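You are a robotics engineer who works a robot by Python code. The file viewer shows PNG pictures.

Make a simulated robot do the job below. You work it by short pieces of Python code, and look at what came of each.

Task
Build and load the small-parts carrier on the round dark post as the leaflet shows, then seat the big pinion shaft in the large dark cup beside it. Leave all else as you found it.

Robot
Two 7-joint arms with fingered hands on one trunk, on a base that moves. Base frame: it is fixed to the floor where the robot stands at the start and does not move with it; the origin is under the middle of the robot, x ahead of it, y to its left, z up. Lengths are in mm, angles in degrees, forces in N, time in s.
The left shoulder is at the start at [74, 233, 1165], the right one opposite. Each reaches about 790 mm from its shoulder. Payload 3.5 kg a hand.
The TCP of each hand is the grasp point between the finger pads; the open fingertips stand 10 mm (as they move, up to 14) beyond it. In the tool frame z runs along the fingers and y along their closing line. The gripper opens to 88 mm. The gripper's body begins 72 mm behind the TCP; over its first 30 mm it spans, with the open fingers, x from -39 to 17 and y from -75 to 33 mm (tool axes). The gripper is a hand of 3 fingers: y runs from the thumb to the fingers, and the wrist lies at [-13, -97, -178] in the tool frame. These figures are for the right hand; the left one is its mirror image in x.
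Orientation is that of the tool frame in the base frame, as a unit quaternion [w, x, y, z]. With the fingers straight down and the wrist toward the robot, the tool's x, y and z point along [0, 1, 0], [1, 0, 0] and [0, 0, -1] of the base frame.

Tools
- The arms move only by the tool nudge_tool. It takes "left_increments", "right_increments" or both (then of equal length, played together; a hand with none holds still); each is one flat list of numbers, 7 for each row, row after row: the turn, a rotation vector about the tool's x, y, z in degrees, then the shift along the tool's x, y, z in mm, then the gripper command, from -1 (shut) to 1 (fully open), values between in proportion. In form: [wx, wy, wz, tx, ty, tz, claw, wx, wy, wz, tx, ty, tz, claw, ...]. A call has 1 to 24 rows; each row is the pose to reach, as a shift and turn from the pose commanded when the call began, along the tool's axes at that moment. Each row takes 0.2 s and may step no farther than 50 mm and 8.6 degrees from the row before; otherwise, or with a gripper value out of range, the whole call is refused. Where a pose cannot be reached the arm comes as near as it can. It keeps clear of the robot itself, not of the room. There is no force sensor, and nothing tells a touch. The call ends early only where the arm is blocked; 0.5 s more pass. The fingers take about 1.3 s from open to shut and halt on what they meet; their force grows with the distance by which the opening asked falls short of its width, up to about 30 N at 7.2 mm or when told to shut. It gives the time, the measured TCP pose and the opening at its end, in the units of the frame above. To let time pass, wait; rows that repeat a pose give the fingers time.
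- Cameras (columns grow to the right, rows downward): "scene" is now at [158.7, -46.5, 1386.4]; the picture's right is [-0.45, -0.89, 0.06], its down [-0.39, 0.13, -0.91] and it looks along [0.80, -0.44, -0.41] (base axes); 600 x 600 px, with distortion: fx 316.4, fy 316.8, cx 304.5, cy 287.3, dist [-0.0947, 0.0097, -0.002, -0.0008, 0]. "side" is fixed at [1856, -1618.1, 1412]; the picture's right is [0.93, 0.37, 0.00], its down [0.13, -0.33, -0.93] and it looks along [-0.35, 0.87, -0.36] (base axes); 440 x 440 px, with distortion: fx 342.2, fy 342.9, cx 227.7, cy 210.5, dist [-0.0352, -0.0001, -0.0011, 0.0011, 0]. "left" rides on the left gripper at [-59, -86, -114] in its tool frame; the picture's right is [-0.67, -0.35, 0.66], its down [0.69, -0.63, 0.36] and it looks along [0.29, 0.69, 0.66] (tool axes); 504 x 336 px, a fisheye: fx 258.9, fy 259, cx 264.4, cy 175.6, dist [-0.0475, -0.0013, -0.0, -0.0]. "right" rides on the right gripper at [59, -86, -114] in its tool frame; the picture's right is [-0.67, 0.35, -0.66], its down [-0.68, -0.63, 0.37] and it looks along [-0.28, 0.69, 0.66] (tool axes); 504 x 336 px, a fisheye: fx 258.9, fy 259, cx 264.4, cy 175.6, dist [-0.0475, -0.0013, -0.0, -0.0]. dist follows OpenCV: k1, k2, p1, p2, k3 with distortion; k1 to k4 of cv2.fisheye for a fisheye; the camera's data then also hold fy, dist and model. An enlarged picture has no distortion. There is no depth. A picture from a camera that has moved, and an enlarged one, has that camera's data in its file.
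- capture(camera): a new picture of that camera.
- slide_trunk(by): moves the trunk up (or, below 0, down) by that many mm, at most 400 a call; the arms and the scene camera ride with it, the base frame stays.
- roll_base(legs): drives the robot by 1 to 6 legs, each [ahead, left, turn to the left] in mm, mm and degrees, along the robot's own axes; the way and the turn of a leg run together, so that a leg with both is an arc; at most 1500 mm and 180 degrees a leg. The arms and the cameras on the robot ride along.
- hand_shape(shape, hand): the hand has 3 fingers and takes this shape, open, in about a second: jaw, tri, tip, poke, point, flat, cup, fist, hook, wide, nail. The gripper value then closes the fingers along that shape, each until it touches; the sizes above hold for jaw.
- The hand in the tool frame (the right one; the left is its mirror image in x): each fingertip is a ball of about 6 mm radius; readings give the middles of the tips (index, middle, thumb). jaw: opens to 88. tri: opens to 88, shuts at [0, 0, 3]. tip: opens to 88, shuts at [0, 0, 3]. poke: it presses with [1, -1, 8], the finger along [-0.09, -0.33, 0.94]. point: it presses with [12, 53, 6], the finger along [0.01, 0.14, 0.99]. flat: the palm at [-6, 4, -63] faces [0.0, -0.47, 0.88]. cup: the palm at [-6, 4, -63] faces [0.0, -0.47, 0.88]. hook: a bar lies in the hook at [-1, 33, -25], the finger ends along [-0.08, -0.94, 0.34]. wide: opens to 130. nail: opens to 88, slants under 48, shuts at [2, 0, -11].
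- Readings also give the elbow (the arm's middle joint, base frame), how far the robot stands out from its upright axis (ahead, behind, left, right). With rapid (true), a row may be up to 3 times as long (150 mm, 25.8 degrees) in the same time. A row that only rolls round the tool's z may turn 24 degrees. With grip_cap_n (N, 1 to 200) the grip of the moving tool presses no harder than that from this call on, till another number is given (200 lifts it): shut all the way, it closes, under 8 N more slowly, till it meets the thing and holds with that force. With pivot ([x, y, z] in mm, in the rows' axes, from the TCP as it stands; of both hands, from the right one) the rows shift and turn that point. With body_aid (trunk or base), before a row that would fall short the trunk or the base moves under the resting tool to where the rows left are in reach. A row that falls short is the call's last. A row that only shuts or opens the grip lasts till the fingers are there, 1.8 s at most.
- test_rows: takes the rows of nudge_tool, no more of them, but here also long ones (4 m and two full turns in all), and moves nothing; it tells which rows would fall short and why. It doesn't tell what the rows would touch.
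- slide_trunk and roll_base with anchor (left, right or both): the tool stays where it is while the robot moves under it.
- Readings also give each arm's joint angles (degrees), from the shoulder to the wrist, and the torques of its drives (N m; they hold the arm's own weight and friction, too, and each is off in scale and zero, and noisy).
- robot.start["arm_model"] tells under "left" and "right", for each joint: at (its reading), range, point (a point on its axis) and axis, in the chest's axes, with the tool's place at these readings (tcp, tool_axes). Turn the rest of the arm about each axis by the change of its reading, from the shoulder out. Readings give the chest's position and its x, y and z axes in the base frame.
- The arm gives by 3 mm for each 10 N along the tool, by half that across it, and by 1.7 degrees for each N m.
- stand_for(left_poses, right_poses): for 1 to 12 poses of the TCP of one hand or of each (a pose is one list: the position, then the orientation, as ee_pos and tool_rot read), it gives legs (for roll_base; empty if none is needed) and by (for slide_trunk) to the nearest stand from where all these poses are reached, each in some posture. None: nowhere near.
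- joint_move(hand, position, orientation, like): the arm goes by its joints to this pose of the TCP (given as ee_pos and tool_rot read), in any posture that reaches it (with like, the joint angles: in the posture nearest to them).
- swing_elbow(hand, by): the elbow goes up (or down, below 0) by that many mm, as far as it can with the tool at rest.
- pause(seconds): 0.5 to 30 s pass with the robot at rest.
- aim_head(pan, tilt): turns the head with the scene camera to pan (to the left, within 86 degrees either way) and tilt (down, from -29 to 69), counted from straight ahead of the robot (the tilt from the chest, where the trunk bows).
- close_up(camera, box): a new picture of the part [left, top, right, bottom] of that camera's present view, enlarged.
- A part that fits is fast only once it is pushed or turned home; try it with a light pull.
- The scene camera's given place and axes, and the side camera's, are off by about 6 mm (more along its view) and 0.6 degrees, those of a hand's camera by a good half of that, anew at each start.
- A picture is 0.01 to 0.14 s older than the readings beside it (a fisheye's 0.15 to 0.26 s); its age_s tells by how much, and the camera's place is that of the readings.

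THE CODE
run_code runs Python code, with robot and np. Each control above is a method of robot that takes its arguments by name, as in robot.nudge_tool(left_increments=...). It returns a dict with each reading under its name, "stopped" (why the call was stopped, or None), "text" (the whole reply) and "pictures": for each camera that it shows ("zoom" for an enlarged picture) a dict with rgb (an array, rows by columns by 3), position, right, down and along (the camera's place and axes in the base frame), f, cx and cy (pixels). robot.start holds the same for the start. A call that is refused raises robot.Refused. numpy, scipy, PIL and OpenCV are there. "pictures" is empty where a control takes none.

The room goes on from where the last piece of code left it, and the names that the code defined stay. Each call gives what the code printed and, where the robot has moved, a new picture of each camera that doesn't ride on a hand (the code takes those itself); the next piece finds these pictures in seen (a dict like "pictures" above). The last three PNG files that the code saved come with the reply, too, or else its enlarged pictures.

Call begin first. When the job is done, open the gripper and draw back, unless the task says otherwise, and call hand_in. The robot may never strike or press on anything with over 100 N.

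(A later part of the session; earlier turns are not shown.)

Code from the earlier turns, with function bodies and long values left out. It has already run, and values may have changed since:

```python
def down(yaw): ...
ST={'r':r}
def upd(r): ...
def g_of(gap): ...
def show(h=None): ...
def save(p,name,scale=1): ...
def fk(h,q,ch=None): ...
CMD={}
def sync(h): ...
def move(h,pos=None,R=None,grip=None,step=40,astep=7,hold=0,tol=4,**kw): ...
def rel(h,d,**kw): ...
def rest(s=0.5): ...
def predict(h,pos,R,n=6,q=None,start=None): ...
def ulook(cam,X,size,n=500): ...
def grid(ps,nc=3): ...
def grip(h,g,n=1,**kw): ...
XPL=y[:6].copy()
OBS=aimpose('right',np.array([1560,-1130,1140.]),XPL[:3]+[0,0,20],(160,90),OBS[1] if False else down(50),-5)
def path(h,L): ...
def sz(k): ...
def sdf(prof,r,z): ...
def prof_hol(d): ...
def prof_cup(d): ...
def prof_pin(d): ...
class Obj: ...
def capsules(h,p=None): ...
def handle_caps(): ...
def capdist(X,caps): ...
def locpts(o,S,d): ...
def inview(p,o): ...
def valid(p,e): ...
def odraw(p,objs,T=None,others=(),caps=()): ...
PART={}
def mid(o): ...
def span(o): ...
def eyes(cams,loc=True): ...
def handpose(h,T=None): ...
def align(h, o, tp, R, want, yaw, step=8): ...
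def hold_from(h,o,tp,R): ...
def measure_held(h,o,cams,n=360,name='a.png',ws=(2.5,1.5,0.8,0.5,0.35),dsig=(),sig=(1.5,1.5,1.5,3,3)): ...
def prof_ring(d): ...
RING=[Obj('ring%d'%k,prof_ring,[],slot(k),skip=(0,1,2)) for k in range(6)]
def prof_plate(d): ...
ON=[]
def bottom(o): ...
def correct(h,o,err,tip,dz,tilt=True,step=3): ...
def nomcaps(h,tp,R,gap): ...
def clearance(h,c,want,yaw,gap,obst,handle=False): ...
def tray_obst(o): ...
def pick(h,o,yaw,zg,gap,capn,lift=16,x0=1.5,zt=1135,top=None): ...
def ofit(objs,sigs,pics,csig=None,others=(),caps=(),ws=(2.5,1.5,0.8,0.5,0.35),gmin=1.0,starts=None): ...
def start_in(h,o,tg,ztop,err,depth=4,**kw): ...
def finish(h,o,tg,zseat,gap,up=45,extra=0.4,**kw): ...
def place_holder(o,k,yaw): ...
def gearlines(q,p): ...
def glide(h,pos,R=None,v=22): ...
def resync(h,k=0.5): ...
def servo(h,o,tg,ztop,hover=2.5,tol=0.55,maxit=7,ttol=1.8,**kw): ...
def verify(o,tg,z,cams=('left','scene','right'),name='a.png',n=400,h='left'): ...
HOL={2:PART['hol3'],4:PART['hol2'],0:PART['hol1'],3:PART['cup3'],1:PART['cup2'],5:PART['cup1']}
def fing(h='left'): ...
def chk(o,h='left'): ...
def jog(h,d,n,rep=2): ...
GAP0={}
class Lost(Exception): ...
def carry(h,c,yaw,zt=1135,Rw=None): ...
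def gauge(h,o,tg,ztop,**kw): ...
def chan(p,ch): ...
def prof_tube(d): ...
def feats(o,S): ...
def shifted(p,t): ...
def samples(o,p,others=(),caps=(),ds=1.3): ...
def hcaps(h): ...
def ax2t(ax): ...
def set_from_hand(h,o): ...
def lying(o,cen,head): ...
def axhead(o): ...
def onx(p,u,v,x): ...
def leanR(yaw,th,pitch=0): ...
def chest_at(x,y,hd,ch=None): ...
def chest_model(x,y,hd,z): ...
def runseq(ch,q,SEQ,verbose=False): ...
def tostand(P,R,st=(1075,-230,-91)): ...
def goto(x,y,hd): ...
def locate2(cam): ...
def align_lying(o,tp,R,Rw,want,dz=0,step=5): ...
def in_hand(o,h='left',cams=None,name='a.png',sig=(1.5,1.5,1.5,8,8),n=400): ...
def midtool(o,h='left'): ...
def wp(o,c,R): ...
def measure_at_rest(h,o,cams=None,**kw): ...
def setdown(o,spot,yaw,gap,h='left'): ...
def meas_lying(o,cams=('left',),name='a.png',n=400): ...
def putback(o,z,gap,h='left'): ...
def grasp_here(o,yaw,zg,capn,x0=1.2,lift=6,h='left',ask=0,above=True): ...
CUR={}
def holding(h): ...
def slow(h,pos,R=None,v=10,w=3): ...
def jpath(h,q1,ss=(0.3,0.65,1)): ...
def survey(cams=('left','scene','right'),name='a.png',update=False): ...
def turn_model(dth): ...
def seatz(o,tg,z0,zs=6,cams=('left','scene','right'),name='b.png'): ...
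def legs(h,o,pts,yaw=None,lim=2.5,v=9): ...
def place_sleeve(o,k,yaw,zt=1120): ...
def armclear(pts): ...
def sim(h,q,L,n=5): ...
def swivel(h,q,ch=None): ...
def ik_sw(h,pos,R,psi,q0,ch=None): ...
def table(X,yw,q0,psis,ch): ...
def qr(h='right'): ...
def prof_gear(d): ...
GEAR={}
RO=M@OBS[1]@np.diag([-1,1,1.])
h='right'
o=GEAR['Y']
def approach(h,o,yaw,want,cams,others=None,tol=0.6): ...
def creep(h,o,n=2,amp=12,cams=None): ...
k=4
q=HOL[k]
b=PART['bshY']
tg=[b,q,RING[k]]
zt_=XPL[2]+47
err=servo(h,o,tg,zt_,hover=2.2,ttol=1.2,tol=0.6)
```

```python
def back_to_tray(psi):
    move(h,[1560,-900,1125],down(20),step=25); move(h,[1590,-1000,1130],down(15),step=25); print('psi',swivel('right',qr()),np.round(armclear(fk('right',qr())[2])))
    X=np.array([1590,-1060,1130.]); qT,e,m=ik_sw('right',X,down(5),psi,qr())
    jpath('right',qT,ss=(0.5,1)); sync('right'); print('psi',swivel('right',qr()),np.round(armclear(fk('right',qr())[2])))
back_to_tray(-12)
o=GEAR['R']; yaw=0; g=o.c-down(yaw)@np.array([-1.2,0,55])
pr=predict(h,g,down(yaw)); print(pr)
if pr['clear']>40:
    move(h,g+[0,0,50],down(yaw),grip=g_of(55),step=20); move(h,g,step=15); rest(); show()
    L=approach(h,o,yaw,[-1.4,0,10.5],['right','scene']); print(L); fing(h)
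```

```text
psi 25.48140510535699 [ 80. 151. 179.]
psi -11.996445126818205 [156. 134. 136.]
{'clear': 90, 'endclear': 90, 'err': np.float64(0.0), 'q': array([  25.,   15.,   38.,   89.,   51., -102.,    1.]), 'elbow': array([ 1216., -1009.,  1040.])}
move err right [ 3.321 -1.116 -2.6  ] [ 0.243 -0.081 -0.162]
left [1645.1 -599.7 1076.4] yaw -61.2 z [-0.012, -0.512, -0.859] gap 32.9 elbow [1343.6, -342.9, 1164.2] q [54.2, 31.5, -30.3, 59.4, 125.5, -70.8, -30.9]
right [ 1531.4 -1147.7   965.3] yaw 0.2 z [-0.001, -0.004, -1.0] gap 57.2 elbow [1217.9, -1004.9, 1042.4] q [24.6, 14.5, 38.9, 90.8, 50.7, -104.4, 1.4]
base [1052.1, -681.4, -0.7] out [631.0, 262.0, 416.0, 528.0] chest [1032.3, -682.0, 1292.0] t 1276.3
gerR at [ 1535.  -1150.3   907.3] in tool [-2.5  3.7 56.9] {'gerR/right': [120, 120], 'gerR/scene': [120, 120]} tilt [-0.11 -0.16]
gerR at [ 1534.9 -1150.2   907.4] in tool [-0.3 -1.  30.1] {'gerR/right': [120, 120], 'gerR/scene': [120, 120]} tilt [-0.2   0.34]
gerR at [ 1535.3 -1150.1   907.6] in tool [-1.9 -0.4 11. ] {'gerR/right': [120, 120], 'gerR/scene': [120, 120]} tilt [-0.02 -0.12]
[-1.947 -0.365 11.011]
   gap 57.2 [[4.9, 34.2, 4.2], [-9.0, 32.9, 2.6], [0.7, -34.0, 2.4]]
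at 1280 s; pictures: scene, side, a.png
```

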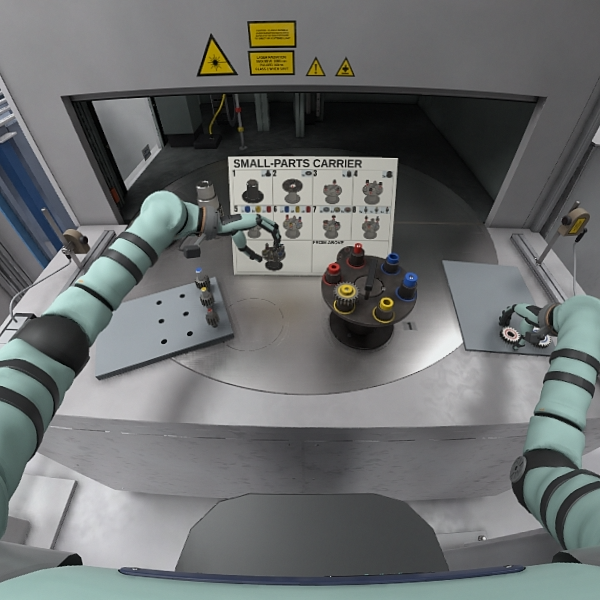

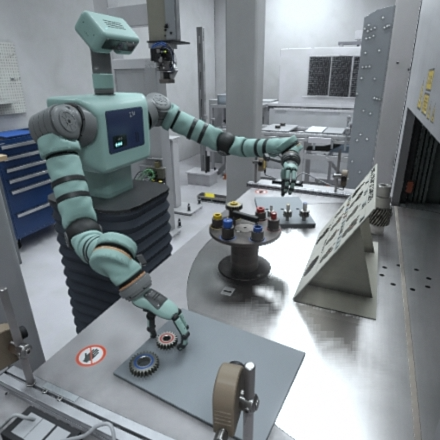

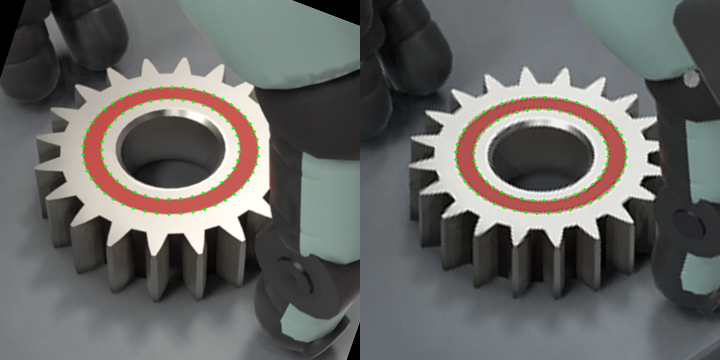

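```python
rel(h,[0,0,-0.8],step=1); rest(); tp,R,L=measure_at_rest(h,o,cams=['right','scene']); hold_from(h,o,tp,R)
grip(h,-1,3,grip_cap_n=14); fing(h); rel(h,[0,0,5],step=2); rest(1.5); in_hand(o,h=h,sig=(1.5,1.5,1.5,3,3),cams=['right','scene']); GAP0[h]=ST['r'][h+'_finger_gap']; CUR[h]=o
creep(h,o,n=1,cams=['right','scene']); show()
path(h,[((1540,-1145,950),0),((1562,-1030,950),0),((1575,-1010,1112),0),((1659,-790,1112),0),((1659,-790,1072),0)])
```

```text
gerR at [ 1535.1 -1150.3   907.3] in tool [-1.5 -0.3 10.3] {'gerR/right': [120, 120], 'gerR/scene': [120, 120]} tilt [-0.21 -0.04]
   gap 34.3 [[4.8, 22.0, 2.8], [-8.8, 22.3, 2.7], [1.5, -26.2, 2.1]]
gerR mid [ 1534.  -1149.6   918.6] axis [ 0.   -0.02  1.  ] mid in tool [-1.4 -1.3  4. ] axis in tool [-0.03  0.   -1.  ] fit 0.99 gap 32.6 [[6.2, 20.8, 3.2], [-9.1, 20.4, 4.4], [0.1, -26.2, 2.8]]
gerR mid [ 1532.8 -1151.7   918.4] axis [0.01 0.   1.  ] mid in tool [-2.1 -1.8  3.8] axis in tool [ 0.  0. -1.] fit 0.98 gap 32.4 [[5.0, 21.5, 3.2], [-9.6, 20.6, 2.6], [-0.7, -26.7, 1.3]]
left [1645.1 -599.7 1076.4] yaw -61.2 z [-0.012, -0.512, -0.859] gap 32.9 elbow [1343.6, -342.9, 1164.2] q [54.2, 31.5, -30.3, 59.5, 125.5, -70.8, -30.9]
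right [ 1535.1 -1150.1   922.4] yaw 0.2 z [-0.003, -0.003, -1.0] gap 32.4 elbow [1205.3, -1007.2, 1033.8] q [22.4, 14.8, 36.9, 84.4, 47.9, -93.7, -4.1]
base [1052.1, -681.4, -0.7] out [631.0, 262.0, 416.0, 530.0] chest [1032.3, -682.1, 1292.0] t 1292.1
[ 1540 -1145   950] {'clear': 87, 'endclear': 92, 'err': np.float64(0.0), 'q': array([ 25.,  15.,  37.,  86.,  49., -99.,  -0.]), 'elbow': array([ 1215., -1007.,  1039.])}
[ 1562 -1030   950] {'clear': 103, 'endclear': 160, 'err': np.float64(0.0), 'q': array([ 25.,   3.,  27.,  95.,  37., -98.,   9.]), 'elbow': array([1216., -940., 1027.])}
[ 1575 -1010  1112] {'clear': 166, 'endclear': 177, 'err': np.float64(0.0), 'q': array([  46.,   -1.,   36.,  103.,   43., -135.,   25.]), 'elbow': array([1304., -905., 1094.])}
[1659 -790 1112] {'clear': 177, 'endclear': 177, 'err': np.float64(0.0), 'q': array([  56.,  -10.,   13.,   78.,   21., -112.,   41.]), 'elbow': array([1322., -836., 1135.])}
[1659 -790 1072] {'clear': 177, 'endclear': 177, 'err': np.float64(0.0), 'q': array([  52.,   -9.,   10.,   77.,   19., -105.,   40.]), 'elbow': array([1311., -843., 1116.])}
at 1292 s; pictures: scene, side, a.png
```

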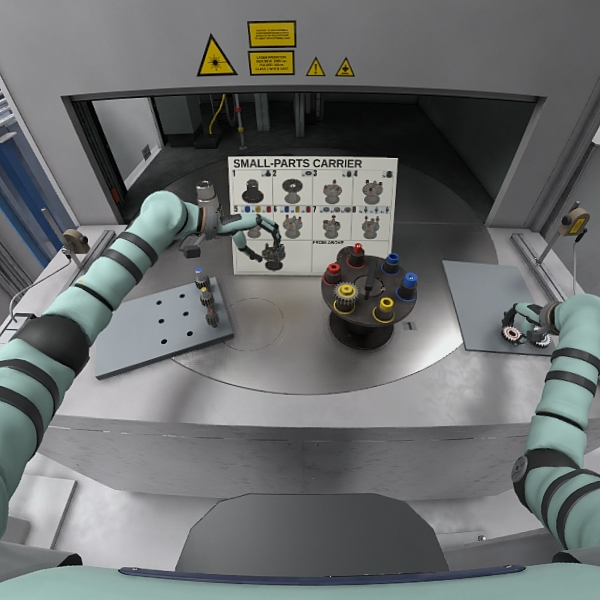

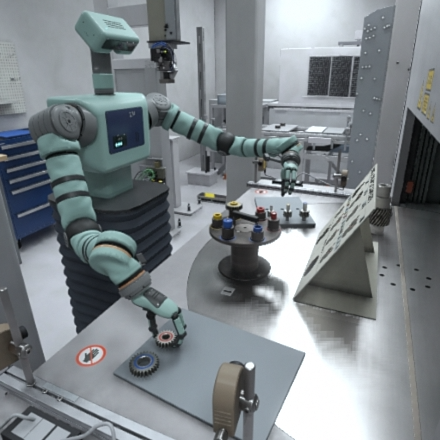

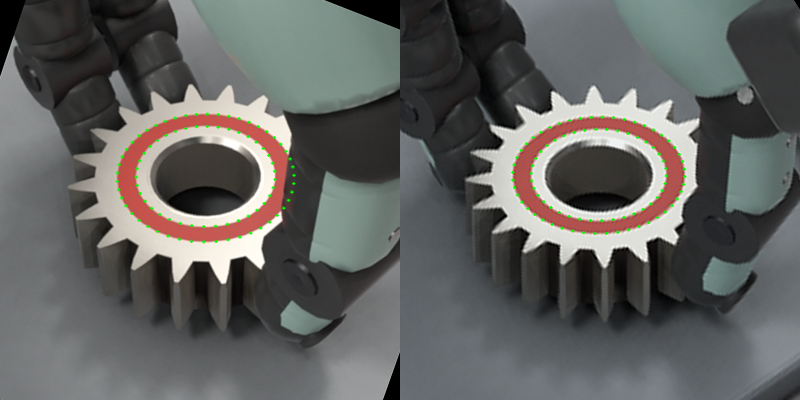

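```python
GAP0[h]=32.8
legs(h,o,[(1537,-1148,945),(1562,-1030,950),(1570,-1020,1035),(1580,-1005,1112)],lim=3); show(); print('psi',swivel('right',qr()))
k=2; q=HOL[k]; b=PART['bshR']; tg=[b,q,RING[k]]
carry(h,q.c+[0,0,47+10],0,zt=1112); rest(); show(); print('psi',swivel('right',qr()),np.round(armclear(fk('right',qr())[2])))
err=servo(h,o,tg,zt_,hover=2.2,ttol=1.2,tol=0.6); print(err)
```

```text
gerR mid [ 1535.  -1150.    943.4] axis [0.01 0.   1.  ] mid in tool [-2.  -1.7  3.9] axis in tool [ 0.  0. -1.] fit 0.97 gap 32.4 [[5.0, 21.5, 3.2], [-9.6, 20.6, 2.6], [-0.7, -26.7, 1.3]]
gerR mid [ 1559.3 -1031.2   948.4] axis [-0.    0.01  1.  ] mid in tool [-1.8 -1.7  3.8] axis in tool [ 0.01  0.   -1.  ] fit 0.98 gap 33.0 [[5.0, 21.5, 3.2], [-9.1, 21.3, 3.2], [-0.7, -26.7, 1.3]]
gerR mid [ 1566.8 -1021.7  1031.9] axis [-0.01 -0.    1.  ] mid in tool [-1.5 -1.7  3.8] axis in tool [-0. -0. -1.] fit 1.00 gap 32.8 [[5.0, 21.5, 3.2], [-9.1, 21.3, 3.2], [-0.3, -26.9, 1.7]]
gerR mid [ 1576.9 -1005.7  1108.9] axis [-0.01 -0.01  1.  ] mid in tool [-1.5 -1.5  4.1] axis in tool [-0.01 -0.   -1.  ] fit 0.99 gap 32.7 [[5.0, 21.5, 3.2], [-9.1, 21.3, 3.2], [0.5, -26.0, 3.1]]
left [1645.2 -599.3 1076.4] yaw -61.2 z [-0.013, -0.509, -0.861] gap 32.9 elbow [1339.4, -344.3, 1165.1] q [54.1, 31.6, -30.3, 59.7, 125.5, -70.8, -30.8]
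right [ 1579.1 -1005.4  1113.1] yaw 0.2 z [0.004, -0.004, -1.0] gap 32.7 elbow [1286.8, -969.9, 1084.6] q [39.9, 12.2, 21.3, 103.4, 58.8, -135.0, 41.5]
base [1052.1, -681.4, -0.7] out [631.0, 262.0, 417.0, 390.0] chest [1033.7, -681.3, 1291.3] t 1306.3
psi -0.08632773682731987
left [1645.4 -598.7 1075.6] yaw -61.1 z [-0.012, -0.511, -0.86] gap 32.9 elbow [1339.4, -344.3, 1165.1] q [54.0, 31.6, -30.3, 59.7, 125.4, -70.7, -30.8]
right [1660.7 -789.2 1099.7] yaw 0.1 z [-0.003, -0.008, -1.0] gap 31.9 elbow [1345.9, -935.1, 1146.6] q [55.9, 12.8, -17.5, 78.4, 49.6, -111.1, 64.9]
base [1052.1, -681.4, -0.7] out [661.0, 262.0, 417.0, 318.0] chest [1033.9, -680.9, 1292.5] t 1317.7
psi 28.430703077431634 [174. 167.  70.]
gerR tip err [ 0.83 -0.63  9.23] tilt [-0.2  0.4] in tool [-1.6 -1.4  9.9] tg [-0.3  0.6] gerRL 118/120 gerRS 43/43 gerRR 112/115 bshRL 140/162 bshRS 60/62 bshRR 39/39 hol3L 99/133 hol3S 82/125 hol3R 90/100 ring2L 85/86 ring2S 90/93 ring2R 86/89
gerR tip err [-0.73 -1.05  1.56] tilt [-0.2  0.4] in tool [-1.5 -1.4  9.9] tg [-0.3  0.6] gerRL 120/120 gerRS 44/44 gerRR 113/114 bshRL 69/71 bshRS 30/31 bshRR 34/35 hol3L 92/123 hol3S 76/113 hol3R 85/90 ring2L 85/86 ring2S 90/93 ring2R 86/87
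gerR tip err [ 0.36 -0.06  1.63] tilt [-0.2  0.4] in tool [-1.5 -1.4  9.8] tg [-0.3  0.6] gerRL 120/120 gerRS 44/44 gerRR 116/117 bshRL 67/71 bshRS 34/38 bshRR 33/35 hol3L 95/125 hol3S 81/115 hol3R 84/89 ring2L 85/86 ring2S 90/93 ring2R 86/87
[ 0.358 -0.063  1.628]
at 1320 s; pictures: scene, side, a.png
```

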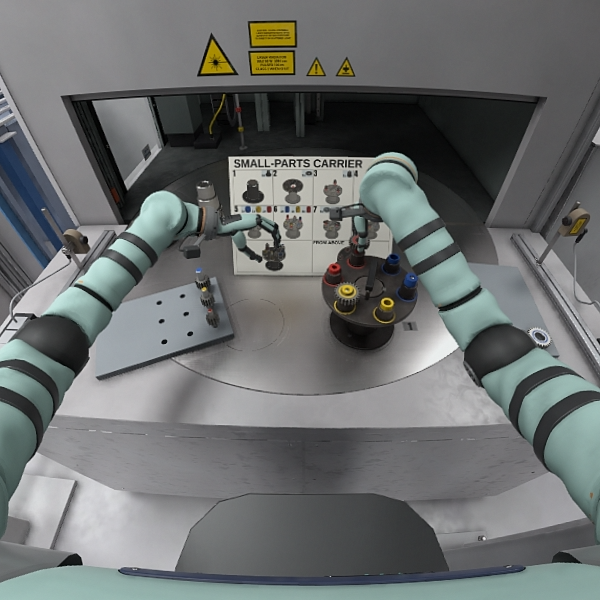

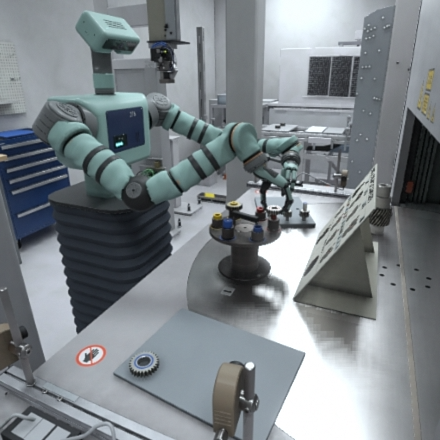

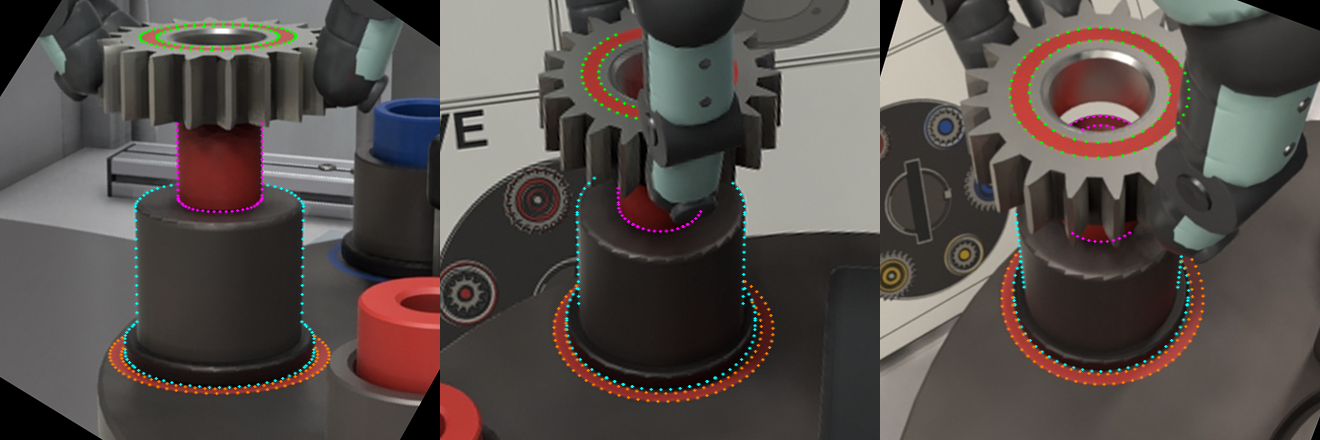

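```python
e=start_in(h,o,tg,zt_,err,depth=5)
if e is not None:
    finish(h,o,tg,XPL[2]+30,52,up=40,extra=-0.8,name='b.png'); CUR[h]=None
show()
```

```text
gerR tip err [-0.18  0.48 -3.86] tilt [-0.4  0.4] in tool [-1.7 -1.2 10.1] tg [-0.4  1. ] gerRL 120/120 gerRS 43/43 gerRR 112/114 bshRL 48/55 bshRS 9/10 bshRR 23/50 hol3L 84/126 hol3S 55/106 hol3R 79/83 ring2L 84/86 ring2S 89/92 ring2R 80/81
entered
SEAT gerR off [-0.39  0.47  0.04] tilt [-0.  -0.1] gerRL 94/94 gerRS 91/92 gerRR 108/109 bshRL 90/101 bshRS 24/52 bshRR 45/90 hol3L 55/101 hol3S 41/76 hol3R 15/49 ring2L 82/86 ring2S 90/91 ring2R 79/81
left [1645.4 -598.7 1075.6] yaw -61.1 z [-0.012, -0.511, -0.86] gap 32.9 elbow [1339.4, -344.3, 1165.1] q [54.0, 31.6, -30.3, 59.7, 125.4, -70.8, -30.9]
right [1660.2 -788.5 1112.5] yaw 0.1 z [-0.003, -0.008, -1.0] gap 52.8 elbow [1347.0, -929.1, 1149.4] q [57.1, 12.1, -16.2, 78.6, 50.4, -113.7, 65.5]
base [1052.1, -681.4, -0.7] out [666.0, 262.0, 417.0, 312.0] chest [1033.7, -680.9, 1292.5] t 1327.9
at 1328 s; pictures: scene, side, a.png, b.png
```

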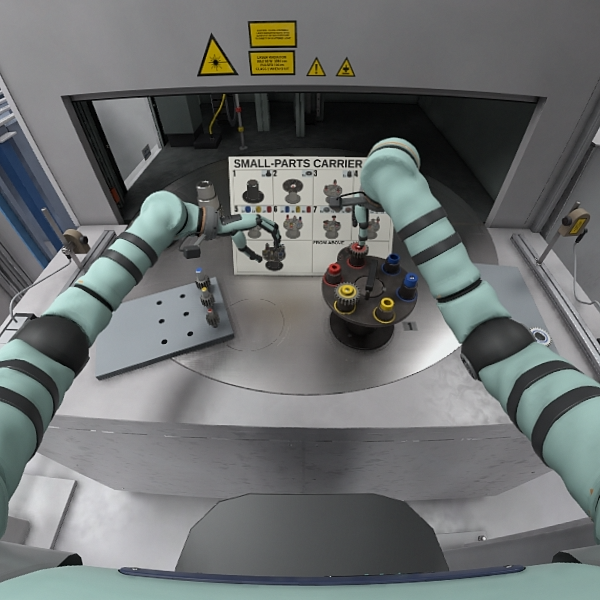

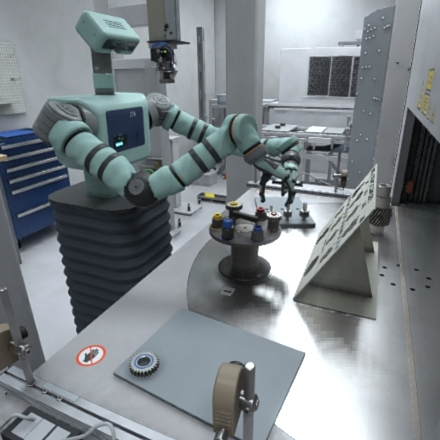

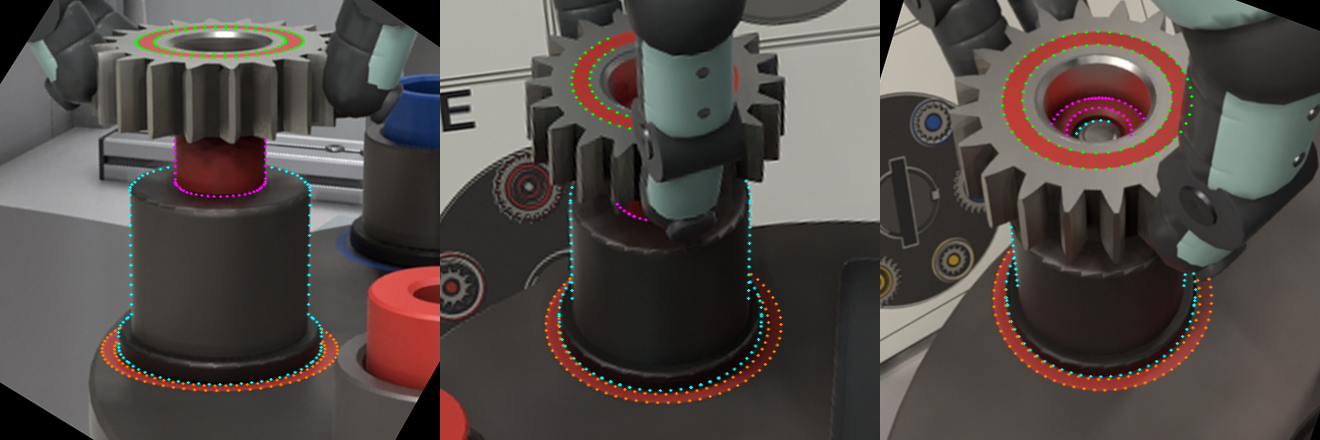

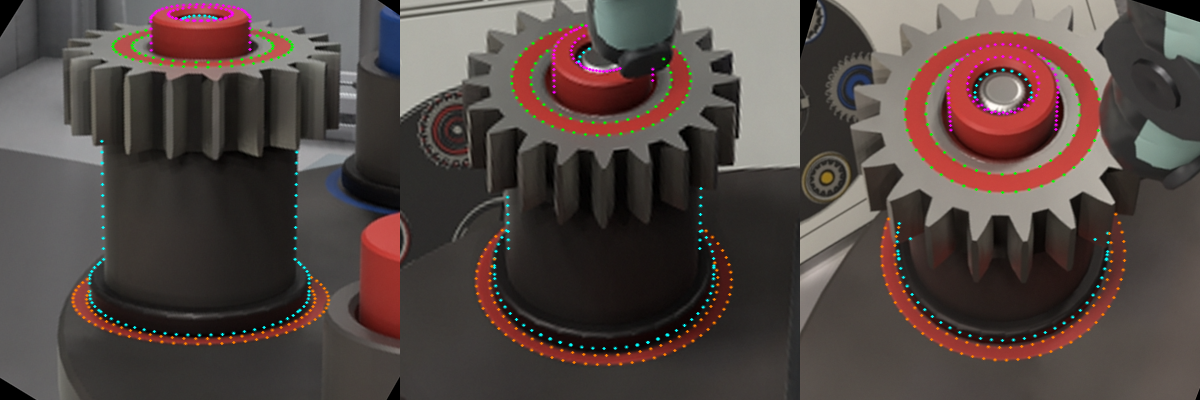

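```python
rel(h,[0,0,10],step=10)
back_to_tray(-20)
o=GEAR['B']; yaw=0; g=o.c-down(yaw)@np.array([-1.2,0,55])
for P in ([1560,-1140,1070],g+[0,0,50],g):
    pr=predict(h,P,down(yaw))
    if pr['clear']<40: print('too near',pr); break
    move(h,P,down(yaw),grip=g_of(68),step=20); print('psi %.0f'%swivel('right',qr()),np.round(armclear(fk('right',qr())[2])))
else:
    rest(); show(); L=approach(h,o,yaw,[-1.4,0,10.3],['right','scene']); print(L); fing(h); print('psi %.0f'%swivel('right',qr()),np.round(armclear(fk('right',qr())[2])))
```

```text
psi 22.726671556038664 [ 87. 149. 178.]
psi -20.409255380188515 [170. 140. 119.]
psi -9 [123. 115. 182.]
psi -3 [ 65. 124. 243.]
psi -1 [ 58. 114. 247.]
left [1644.4 -600.7 1076.8] yaw -61.2 z [-0.012, -0.512, -0.859] gap 32.9 elbow [1340.0, -343.4, 1164.6] q [54.2, 31.5, -30.3, 59.4, 125.5, -70.8, -30.9]
right [ 1525.  -1220.9   960.9] yaw -0.3 z [0.001, 0.001, -1.0] gap 69.6 elbow [1221.6, -1049.0, 1059.4] q [26.6, 23.0, 44.6, 78.4, 54.1, -100.5, -7.4]
base [1052.1, -681.4, -0.7] out [631.0, 262.0, 416.0, 601.0] chest [1033.3, -681.3, 1290.4] t 1339.9
gerB at [ 1526.4 -1219.7   907.6] in tool [ 0.6  2.5 53.1] {'gerB/right': [140, 140], 'gerB/scene': [140, 140]} tilt [-0.03  0.14]
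move err right [3.532 2.586 1.472] [ 0.188 -0.195  0.268]
gerB at [ 1526.7 -1219.9   907.6] in tool [-0.3  1.  30.6] {'gerB/right': [140, 140], 'gerB/scene': [140, 140]} tilt [-0.14 -0.39]
gerB at [ 1526.9 -1220.1   907.4] in tool [-1.6 -0.7 11.2] {'gerB/right': [131, 138], 'gerB/scene': [140, 140]} tilt [-0.2   0.29]
gerB at [ 1527.2 -1219.9   907.5] in tool [-1.6 -1.  10.1] {'gerB/right': [130, 131], 'gerB/scene': [140, 140]} tilt [ 0.27 -0.19]
move err right [1.586 3.261 1.815] [0.319 0.059 0.428]
gerB at [ 1526.7 -1219.8   907.6] in tool [-1.1  0.  10.3] {'gerB/right': [137, 140], 'gerB/scene': [140, 140]} tilt [ 0.12 -0.12]
[-1.071  0.019 10.303]
   gap 69.6 [[5.4, 40.1, 4.0], [-9.1, 40.0, 3.7], [0.1, -41.0, 3.3]]
psi 1 [ 55.  96. 248.]
at 1345 s; pictures: scene, side, a.png
```

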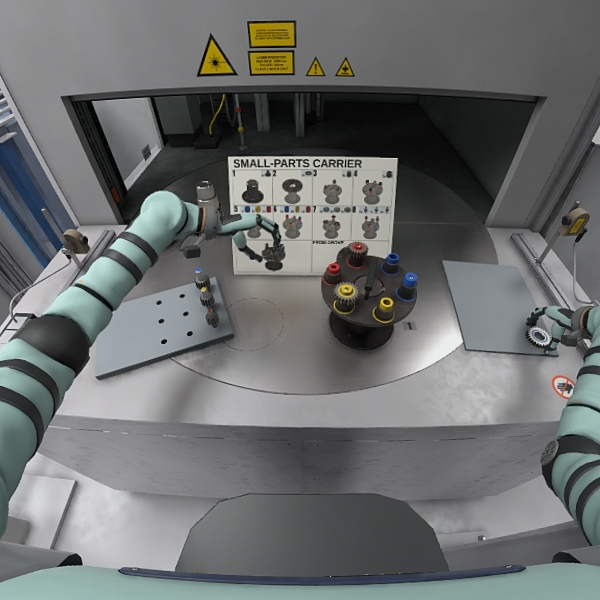

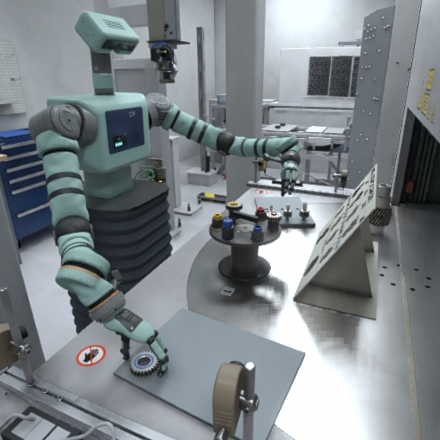

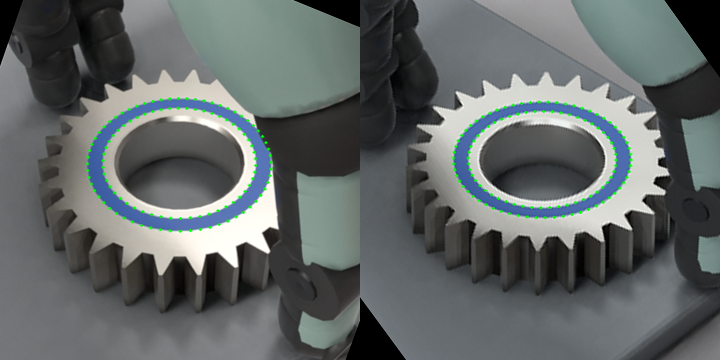

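```python
grip(h,-1,3,grip_cap_n=15); fing(h); rel(h,[0,0,5],step=2); rest(1.5); in_hand(o,h=h,sig=(1.5,1.5,1.5,3,3),cams=['right','scene']); GAP0[h]=ST['r'][h+'_finger_gap']; CUR[h]=o
p0=CMD[h][0].copy()
for P in ([1535,-1190,926],[1545,-1140,928]):
    slow(h,P,v=7); rest(); in_hand(o,h=h,sig=(1.5,1.5,1.5,3,3),cams=['right','scene']); print('psi %.0f'%swivel('right',qr()),np.round(armclear(fk('right',qr())[2])))
show()
```

```text
gap 46.9 [[5.6, 29.1, 4.1], [-9.5, 29.1, 2.6], [0.3, -31.2, 3.0]]
gerB mid [ 1527.9 -1216.6   918. ] axis [ 0.   -0.02  1.  ] mid in tool [0.3 0.1 4.5] axis in tool [-0.02  0.   -1.  ] fit 0.99 gap 45.7 [[5.1, 29.6, 2.8], [-9.9, 28.1, 4.1], [0.0, -31.6, 2.5]]
gerB mid [ 1533.6 -1191.3   919.8] axis [ 0.   -0.01  1.  ] mid in tool [ 0.5 -0.1  4.3] axis in tool [-0.01  0.   -1.  ] fit 1.00 gap 44.8 [[5.1, 29.6, 2.8], [-9.4, 28.2, 3.1], [0.1, -31.7, 2.0]]
psi -2 [ 74.  94. 228.]
gerB mid [ 1543.  -1140.8   921.5] axis [ 0.   -0.01  1.  ] mid in tool [ 0.5 -0.2  4.2] axis in tool [-0.01  0.01 -1.  ] fit 1.00 gap 44.8 [[5.1, 29.6, 2.8], [-9.4, 28.2, 3.1], [0.1, -31.7, 2.0]]
psi -4 [102.  88. 191.]
left [1644.5 -600.6 1076.8] yaw -61.2 z [-0.012, -0.512, -0.859] gap 32.9 elbow [1338.5, -343.1, 1167.5] q [54.1, 31.5, -30.3, 59.5, 125.5, -70.8, -30.9]
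right [ 1543.3 -1141.7   926.9] yaw 0.2 z [-0.001, 0.001, -1.0] gap 44.8 elbow [1215.2, -996.7, 1031.7] q [24.6, 12.6, 39.0, 84.4, 45.7, -94.9, -4.9]
base [1052.1, -681.4, -0.7] out [631.0, 262.0, 416.0, 524.0] chest [1033.5, -681.1, 1290.5] t 1354.8
at 1355 s; pictures: scene, side, a.png
```

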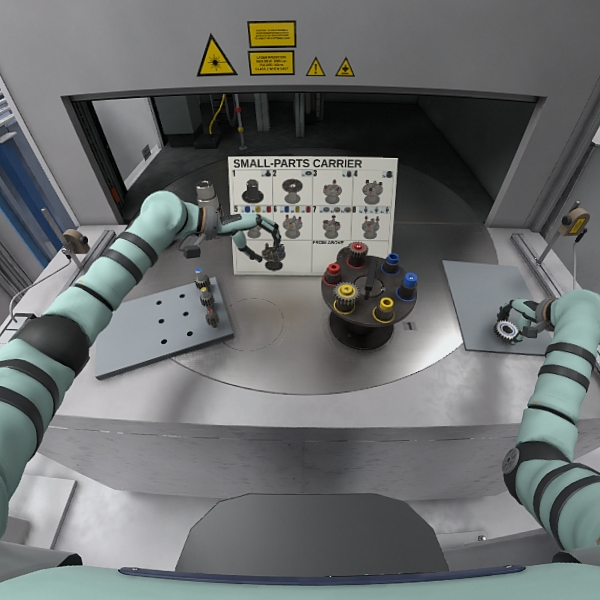

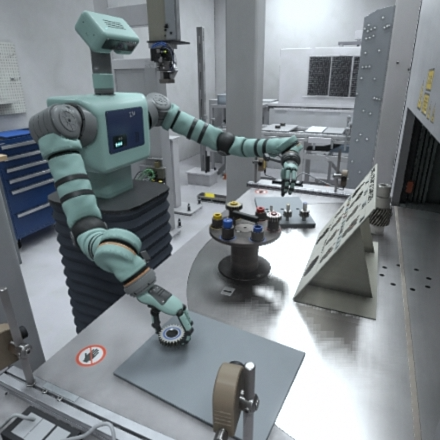

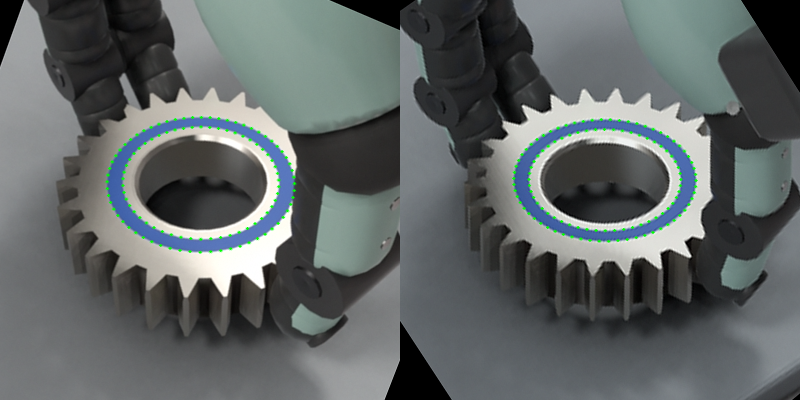

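```python
GAP0[h]=45
legs(h,o,[(1562,-1030,945),(1565,-1020,1035),(1565,-1005,1110)],lim=3); show(); print('psi',swivel('right',qr()))
k=0; q=HOL[k]; b=PART['bshB']; tg=[b,q,RING[k]]
carry(h,q.c+[0,0,47+10],12,zt=1110); rest(); show(); print('psi',swivel('right',qr()),np.round(armclear(fk('right',qr())[2])))
err=servo(h,o,tg,zt_,hover=2.2,ttol=1.2,tol=0.6); print(err)
```

```text
gerB mid [ 1560.2 -1031.4   940.3] axis [ 0.01 -0.01  1.  ] mid in tool [ 0.6 -0.1  4.3] axis in tool [-0.01  0.01 -1.  ] fit 1.00 gap 45.2 [[5.1, 29.6, 2.8], [-9.4, 28.2, 3.1], [0.1, -31.7, 2.0]]
gerB mid [ 1565.6 -1020.2  1030.5] axis [ 0.   -0.01  1.  ] mid in tool [ 0.6 -0.1  4.3] axis in tool [-0.01  0.01 -1.  ] fit 1.00 gap 45.2 [[5.1, 29.6, 2.8], [-9.4, 28.2, 3.1], [0.1, -31.7, 2.0]]
gerB mid [ 1565.9 -1004.2  1103.5] axis [ 0.   -0.01  1.  ] mid in tool [ 0.6 -0.1  4.3] axis in tool [-0.01  0.   -1.  ] fit 1.00 gap 45.2 [[5.1, 29.6, 2.8], [-9.4, 28.2, 3.1], [0.1, -31.7, 2.0]]
left [1644.5 -600.2 1076.7] yaw -61.2 z [-0.013, -0.511, -0.86] gap 32.9 elbow [1338.5, -343.1, 1167.5] q [54.1, 31.6, -30.3, 59.6, 125.5, -70.8, -30.8]
right [ 1565.2 -1006.   1107.6] yaw 0.2 z [-0.001, 0.001, -1.0] gap 45.2 elbow [1277.6, -978.4, 1073.0] q [37.3, 13.5, 20.2, 106.3, 62.5, -136.7, 44.5]
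base [1052.1, -681.4, -0.7] out [631.0, 262.0, 417.0, 393.0] chest [1032.0, -681.5, 1291.2] t 1366.2
psi 2.135700285135435
left [1644.3 -599.  1074.5] yaw -61.1 z [-0.014, -0.511, -0.859] gap 32.9 elbow [1343.7, -342.7, 1165.5] q [54.1, 31.5, -30.3, 59.5, 125.5, -70.8, -30.9]
right [1562.8 -883.1 1099. ] yaw 11.6 z [0.009, -0.008, -1.0] gap 44.5 elbow [1276.9, -971.7, 1071.3] q [36.4, 13.5, 0.3, 109.4, 65.2, -131.7, 53.0]
base [1052.1, -681.4, -0.7] out [631.0, 262.0, 417.0, 344.0] chest [1031.9, -681.1, 1291.6] t 1373.7
psi 14.058691890111534 [148. 106. 105.]
gerB tip err [-0.24 -1.79  9.24] tilt [0.7 0.2] in tool [ 1.4 -0.1  9.8] tg [0.  0.3] gerBL 103/140 gerBS 127/129 gerBR 138/140 bshBL 151/193 bshBS 74/75 bshBR 34/48 hol1L 50/63 hol1S 76/122 hol1R 84/95 ring0L 26/43 ring0S 91/93 ring0R 87/89
gerB tip err [-0.35 -1.24  4.36] tilt [0.6 0.2] in tool [ 1.  -0.2  9.8] tg [0.2 0.1] gerBL 120/140 gerBS 126/130 gerBR 140/140 bshBL 111/140 bshBS 59/90 bshBR 50/58 hol1L 53/63 hol1S 76/111 hol1R 79/88 ring0L 32/43 ring0S 91/92 ring0R 88/89
move err right [ 0.547  4.081 -0.449] [0.179 0.014 0.394]
gerB tip err [ 0.05 -1.62  2.24] tilt [0.6 0.1] in tool [ 0.5 -0.1 10. ] tg [0.2 0.1] gerBL 123/140 gerBS 124/130 gerBR 140/140 bshBL 88/89 bshBS 64/95 bshBR 52/52 hol1L 51/56 hol1S 73/106 hol1R 75/88 ring0L 34/43 ring0S 91/92 ring0R 87/89
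gerB tip err [-0.25  1.14  2.03] tilt [0.6 0.1] in tool [ 0.5 -0.1 10. ] tg [0.2 0.1] gerBL 123/140 gerBS 123/125 gerBR 140/140 bshBL 85/87 bshBS 73/98 bshBR 63/64 hol1L 52/56 hol1S 72/103 hol1R 76/86 ring0L 38/43 ring0S 91/93 ring0R 85/89
gerB tip err [0.12 0.23 1.95] tilt [0.6 0.1] in tool [ 0.5 -0.1 10. ] tg [0.2 0.2] gerBL 122/140 gerBS 123/128 gerBR 140/140 bshBL 86/86 bshBS 79/99 bshBR 58/60 hol1L 55/56 hol1S 75/106 hol1R 77/87 ring0L 38/43 ring0S 91/93 ring0R 85/87
[0.12  0.23  1.947]
at 1378 s; pictures: scene, side, a.png
```

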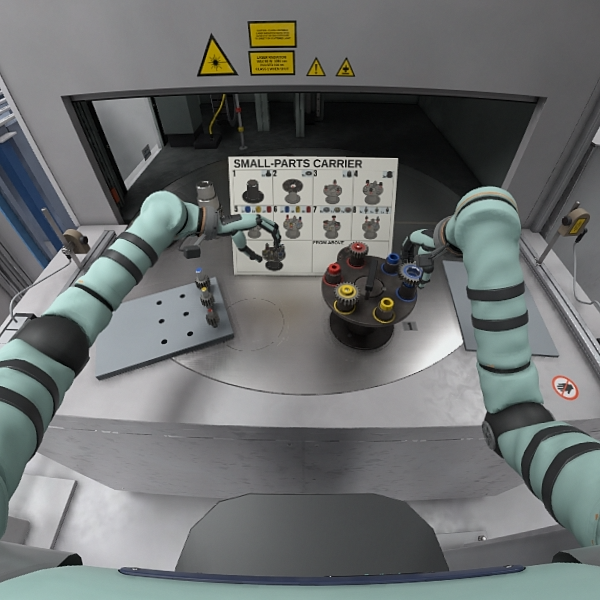

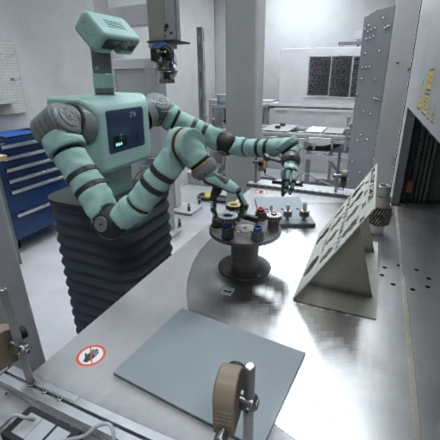

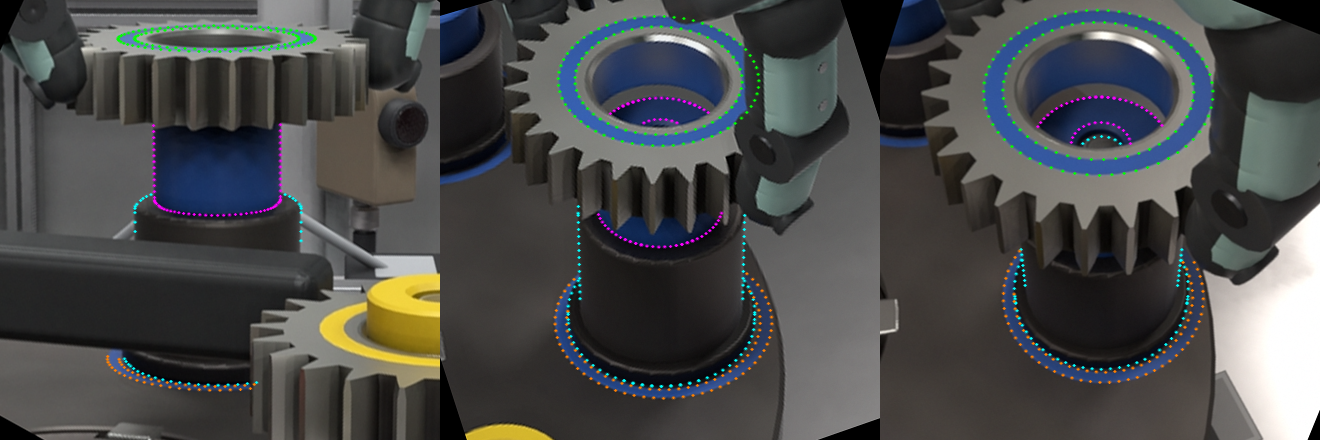

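```python
e=start_in(h,o,tg,zt_,err,depth=5)
if e is not None:
    finish(h,o,tg,XPL[2]+30,66,up=40,extra=-0.8,name='b.png'); CUR[h]=None
show()
```

```text
gerB tip err [-0.04  0.04 -5.01] tilt [ 0.3 -0.1] in tool [ 0.5  0.1 10.2] tg [0.1 0.1] gerBL 136/140 gerBS 117/122 gerBR 140/140 bshBL 67/68 bshBS 69/100 bshBR 81/106 hol1L 50/56 hol1S 60/96 hol1R 65/74 ring0L 43/44 ring0S 91/93 ring0R 74/76
entered
SEAT gerB off [-0.06 -0.03  0.08] tilt [-0. -0.] gerBL 102/102 gerBS 122/123 gerBR 127/128 bshBL 81/119 bshBS 61/86 bshBR 75/96 hol1L 25/36 hol1S 36/86 hol1R 30/44 ring0L 43/43 ring0S 88/89 ring0R 59/60
left [1644.2 -598.9 1074.6] yaw -61.1 z [-0.012, -0.511, -0.86] gap 32.9 elbow [1338.6, -344.0, 1169.6] q [54.1, 31.5, -30.3, 59.5, 125.5, -70.8, -30.9]
right [1563.2 -880.6 1112.6] yaw 11.4 z [0.008, -0.009, -1.0] gap 67.5 elbow [1280.2, -968.3, 1076.8] q [38.4, 13.2, 0.9, 109.4, 67.6, -135.5, 55.7]
base [1052.1, -681.4, -0.7] out [631.0, 262.0, 417.0, 340.0] chest [1033.2, -680.1, 1290.9] t 1385.2
at 1385 s; pictures: scene, side, a.png, b.png
```

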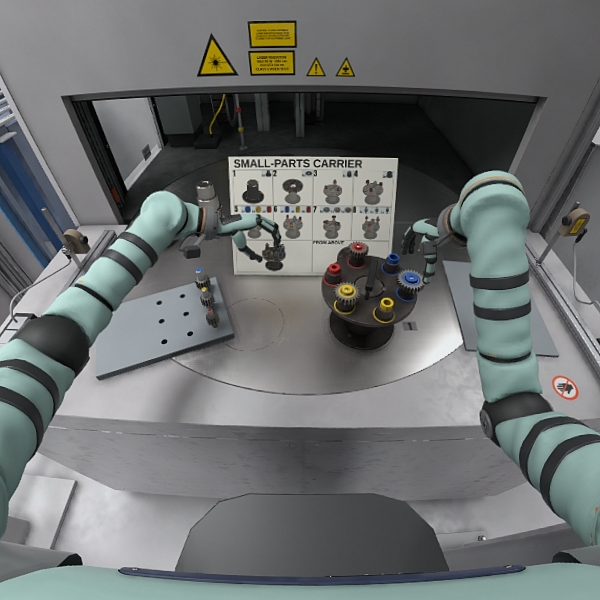

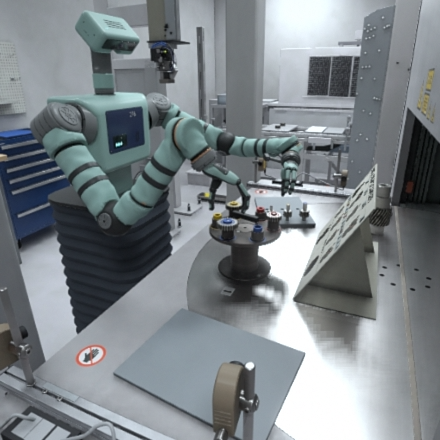

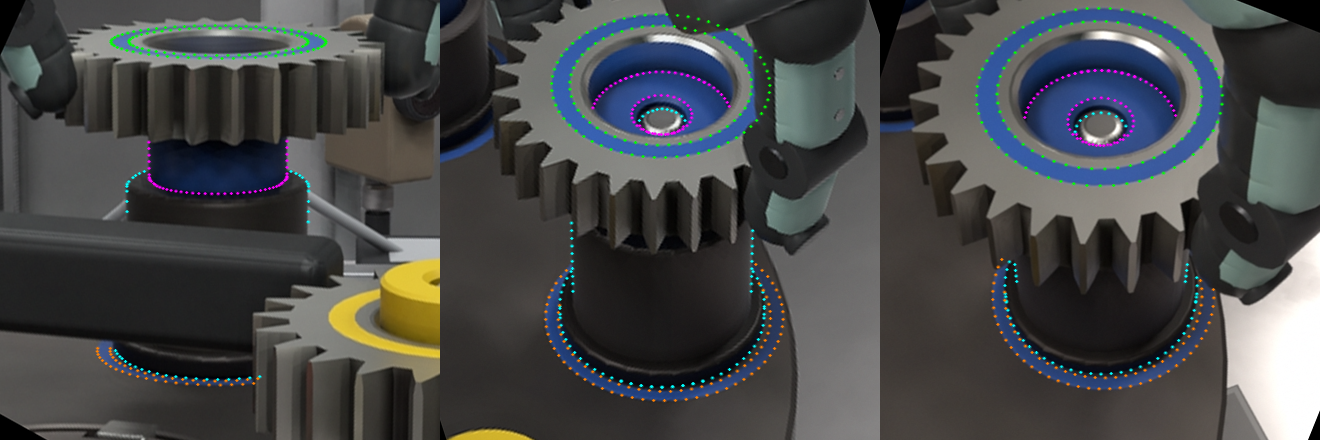

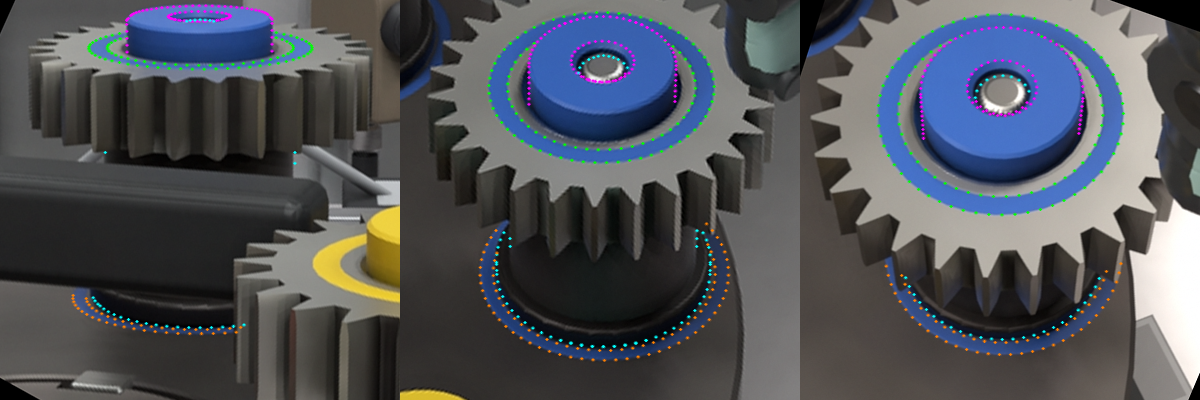

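```python
move('right',[1580,-930,1160],down(20),grip=g_of(25),step=25); move('right',[1630,-1010,1240],down(40),step=25)
move('left',[1620,-570,1160],RO,step=20); move('left',[1560,-500,1230],down(-22.5),step=25); show()
print('psi',swivel('right',qr()),np.round(armclear(fk('right',qr())[2])))
upd(robot.slide_trunk(by=-100)); sync('left'); sync('right'); show()
print('psi',swivel('right',qr()),np.round(armclear(fk('right',qr())[2])))
path('right',[(OBS[0]+[0,0,50],OBS[1]),OBS])
```

```text
move err right [0.1 3.8 1.6] [ 0.263 -0.249  0.311]
left [1559.7 -499.6 1232.6] yaw -22.6 z [0.007, -0.007, -1.0] gap 32.9 elbow [1301.3, -227.4, 1339.6] q [77.3, 68.4, -52.5, 107.7, 103.2, -86.4, 61.5]
right [ 1629.5 -1013.8  1238.5] yaw 39.7 z [-0.004, -0.005, -1.0] gap 23.4 elbow [1353.7, -1041.6, 1225.0] q [64.0, 33.4, 15.0, 69.3, 99.3, -141.6, 22.2]
base [1052.1, -681.4, -0.7] out [629.0, 262.0, 523.0, 457.0] chest [1033.7, -681.4, 1290.5] t 1392.5
psi 10.289192469026316 [126. 245. 197.]
left [1559.3 -500.5 1134.8] yaw -22.6 z [-0.003, -0.007, -1.0] gap 32.9 elbow [1308.9, -220.6, 1250.3] q [83.4, 73.5, -54.6, 112.8, 105.2, -85.2, 64.1]
right [ 1628.1 -1011.6  1140.7] yaw 39.7 z [-0.003, -0.005, -1.0] gap 23.4 elbow [1322.3, -1134.2, 1172.5] q [65.3, 60.5, -18.5, 77.0, 117.0, -108.0, 16.8]
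base [1052.2, -681.4, -0.7] out [628.0, 262.0, 529.0, 523.0] chest [1054.4, -680.7, 1191.1] t 1394.3
psi 53.62520547216993 [ 66. 192. 212.]
[ 1652. -1026.  1117.] {'clear': 69, 'endclear': 115, 'err': np.float64(0.1), 'q': array([  75.,   48.,   -5.,   24.,  142., -126.,  -22.]), 'elbow': array([ 1366., -1075.,  1184.])}
[ 1652. -1026.  1067.] {'clear': 114, 'endclear': 115, 'err': np.float64(0.0), 'q': array([  71.,   46.,   -4.,   23.,  140., -123.,  -29.]), 'elbow': array([ 1364., -1074.,  1160.])}
at 1394 s; pictures: scene, side
```

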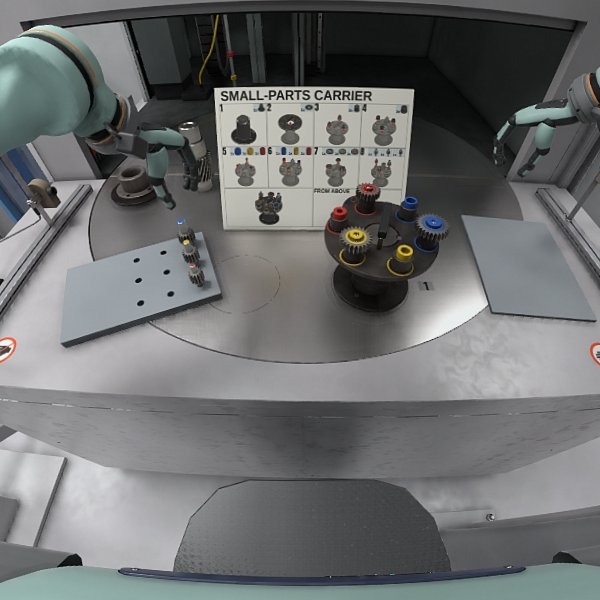

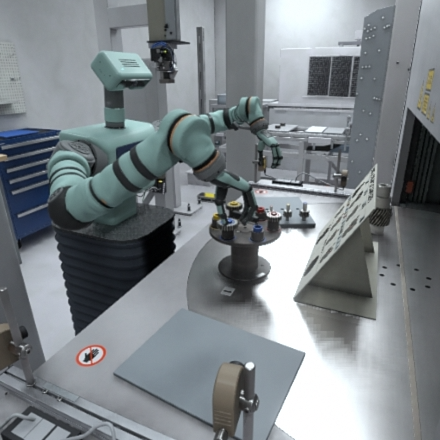

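```python
move('right',OBS[0]+[0,0,50],OBS[1],step=20); move('right',OBS[0]+[0,0,15],OBS[1],step=20)
h='left'; o=PART['pinB']
for y in (-45,-35,-22.5,-10,0): print(y,clearance(h,o.c,[1.5,0,-37],y,46,[PART['pinY'],PART['pinR']]),[clearance(h,HOL[k].c+[0,0,34+PART[n].d[4]],[1.5,0,-(PART[n].d[3]+7)],y,2*PART[n].d[2]+11,[x for x in ON if x.name[:3]!='slv' and x is not HOL[k]],True) for k,n in ((1,'pinB'),(5,'pinY'),(3,'pinR'))])
yaw=-22.5
move(h,[1660,-420,1060],down(yaw),grip=g_of(46),step=25); rest(); show()
eyes(['left','scene'])
ps=[ulook(c,PART[n].c-[0,0,35],90,420) for c in ('left','scene') for n in ('pinB','pinY','pinR')]
save(grid([odraw(p,[PART[n]]) for p,n in zip(ps,['pinB','pinY','pinR']*2)],3),'a.png')
```

```text
-45 32.4 [15.6, 16.4, 22.2]
-35 25.8 [19.7, 15.6, 21.6]
-22.5 17.5 [21.3, 16.6, 22.9]
-10 9.7 [16.8, 17.2, 20.0]
0 3.8 [14.8, 13.9, 17.8]
left [1662.2 -420.9 1059.3] yaw -22.3 z [0.007, 0.0, -1.0] gap 44.2 elbow [1327.7, -228.3, 1197.0] q [72.5, 66.6, -53.1, 87.1, 99.1, -73.0, 35.6]
right [ 1654.3 -1025.   1080. ] yaw 61.2 z [-0.011, 0.507, -0.862] gap 23.4 elbow [1362.0, -1083.5, 1160.2] q [69.9, 47.0, -5.2, 27.9, 142.1, -122.3, -25.3]
base [1052.1, -681.4, -0.7] out [665.0, 262.0, 523.0, 557.0] chest [1055.2, -680.6, 1191.3] t 1399.3
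at 1399 s; pictures: scene, side, a.png
```

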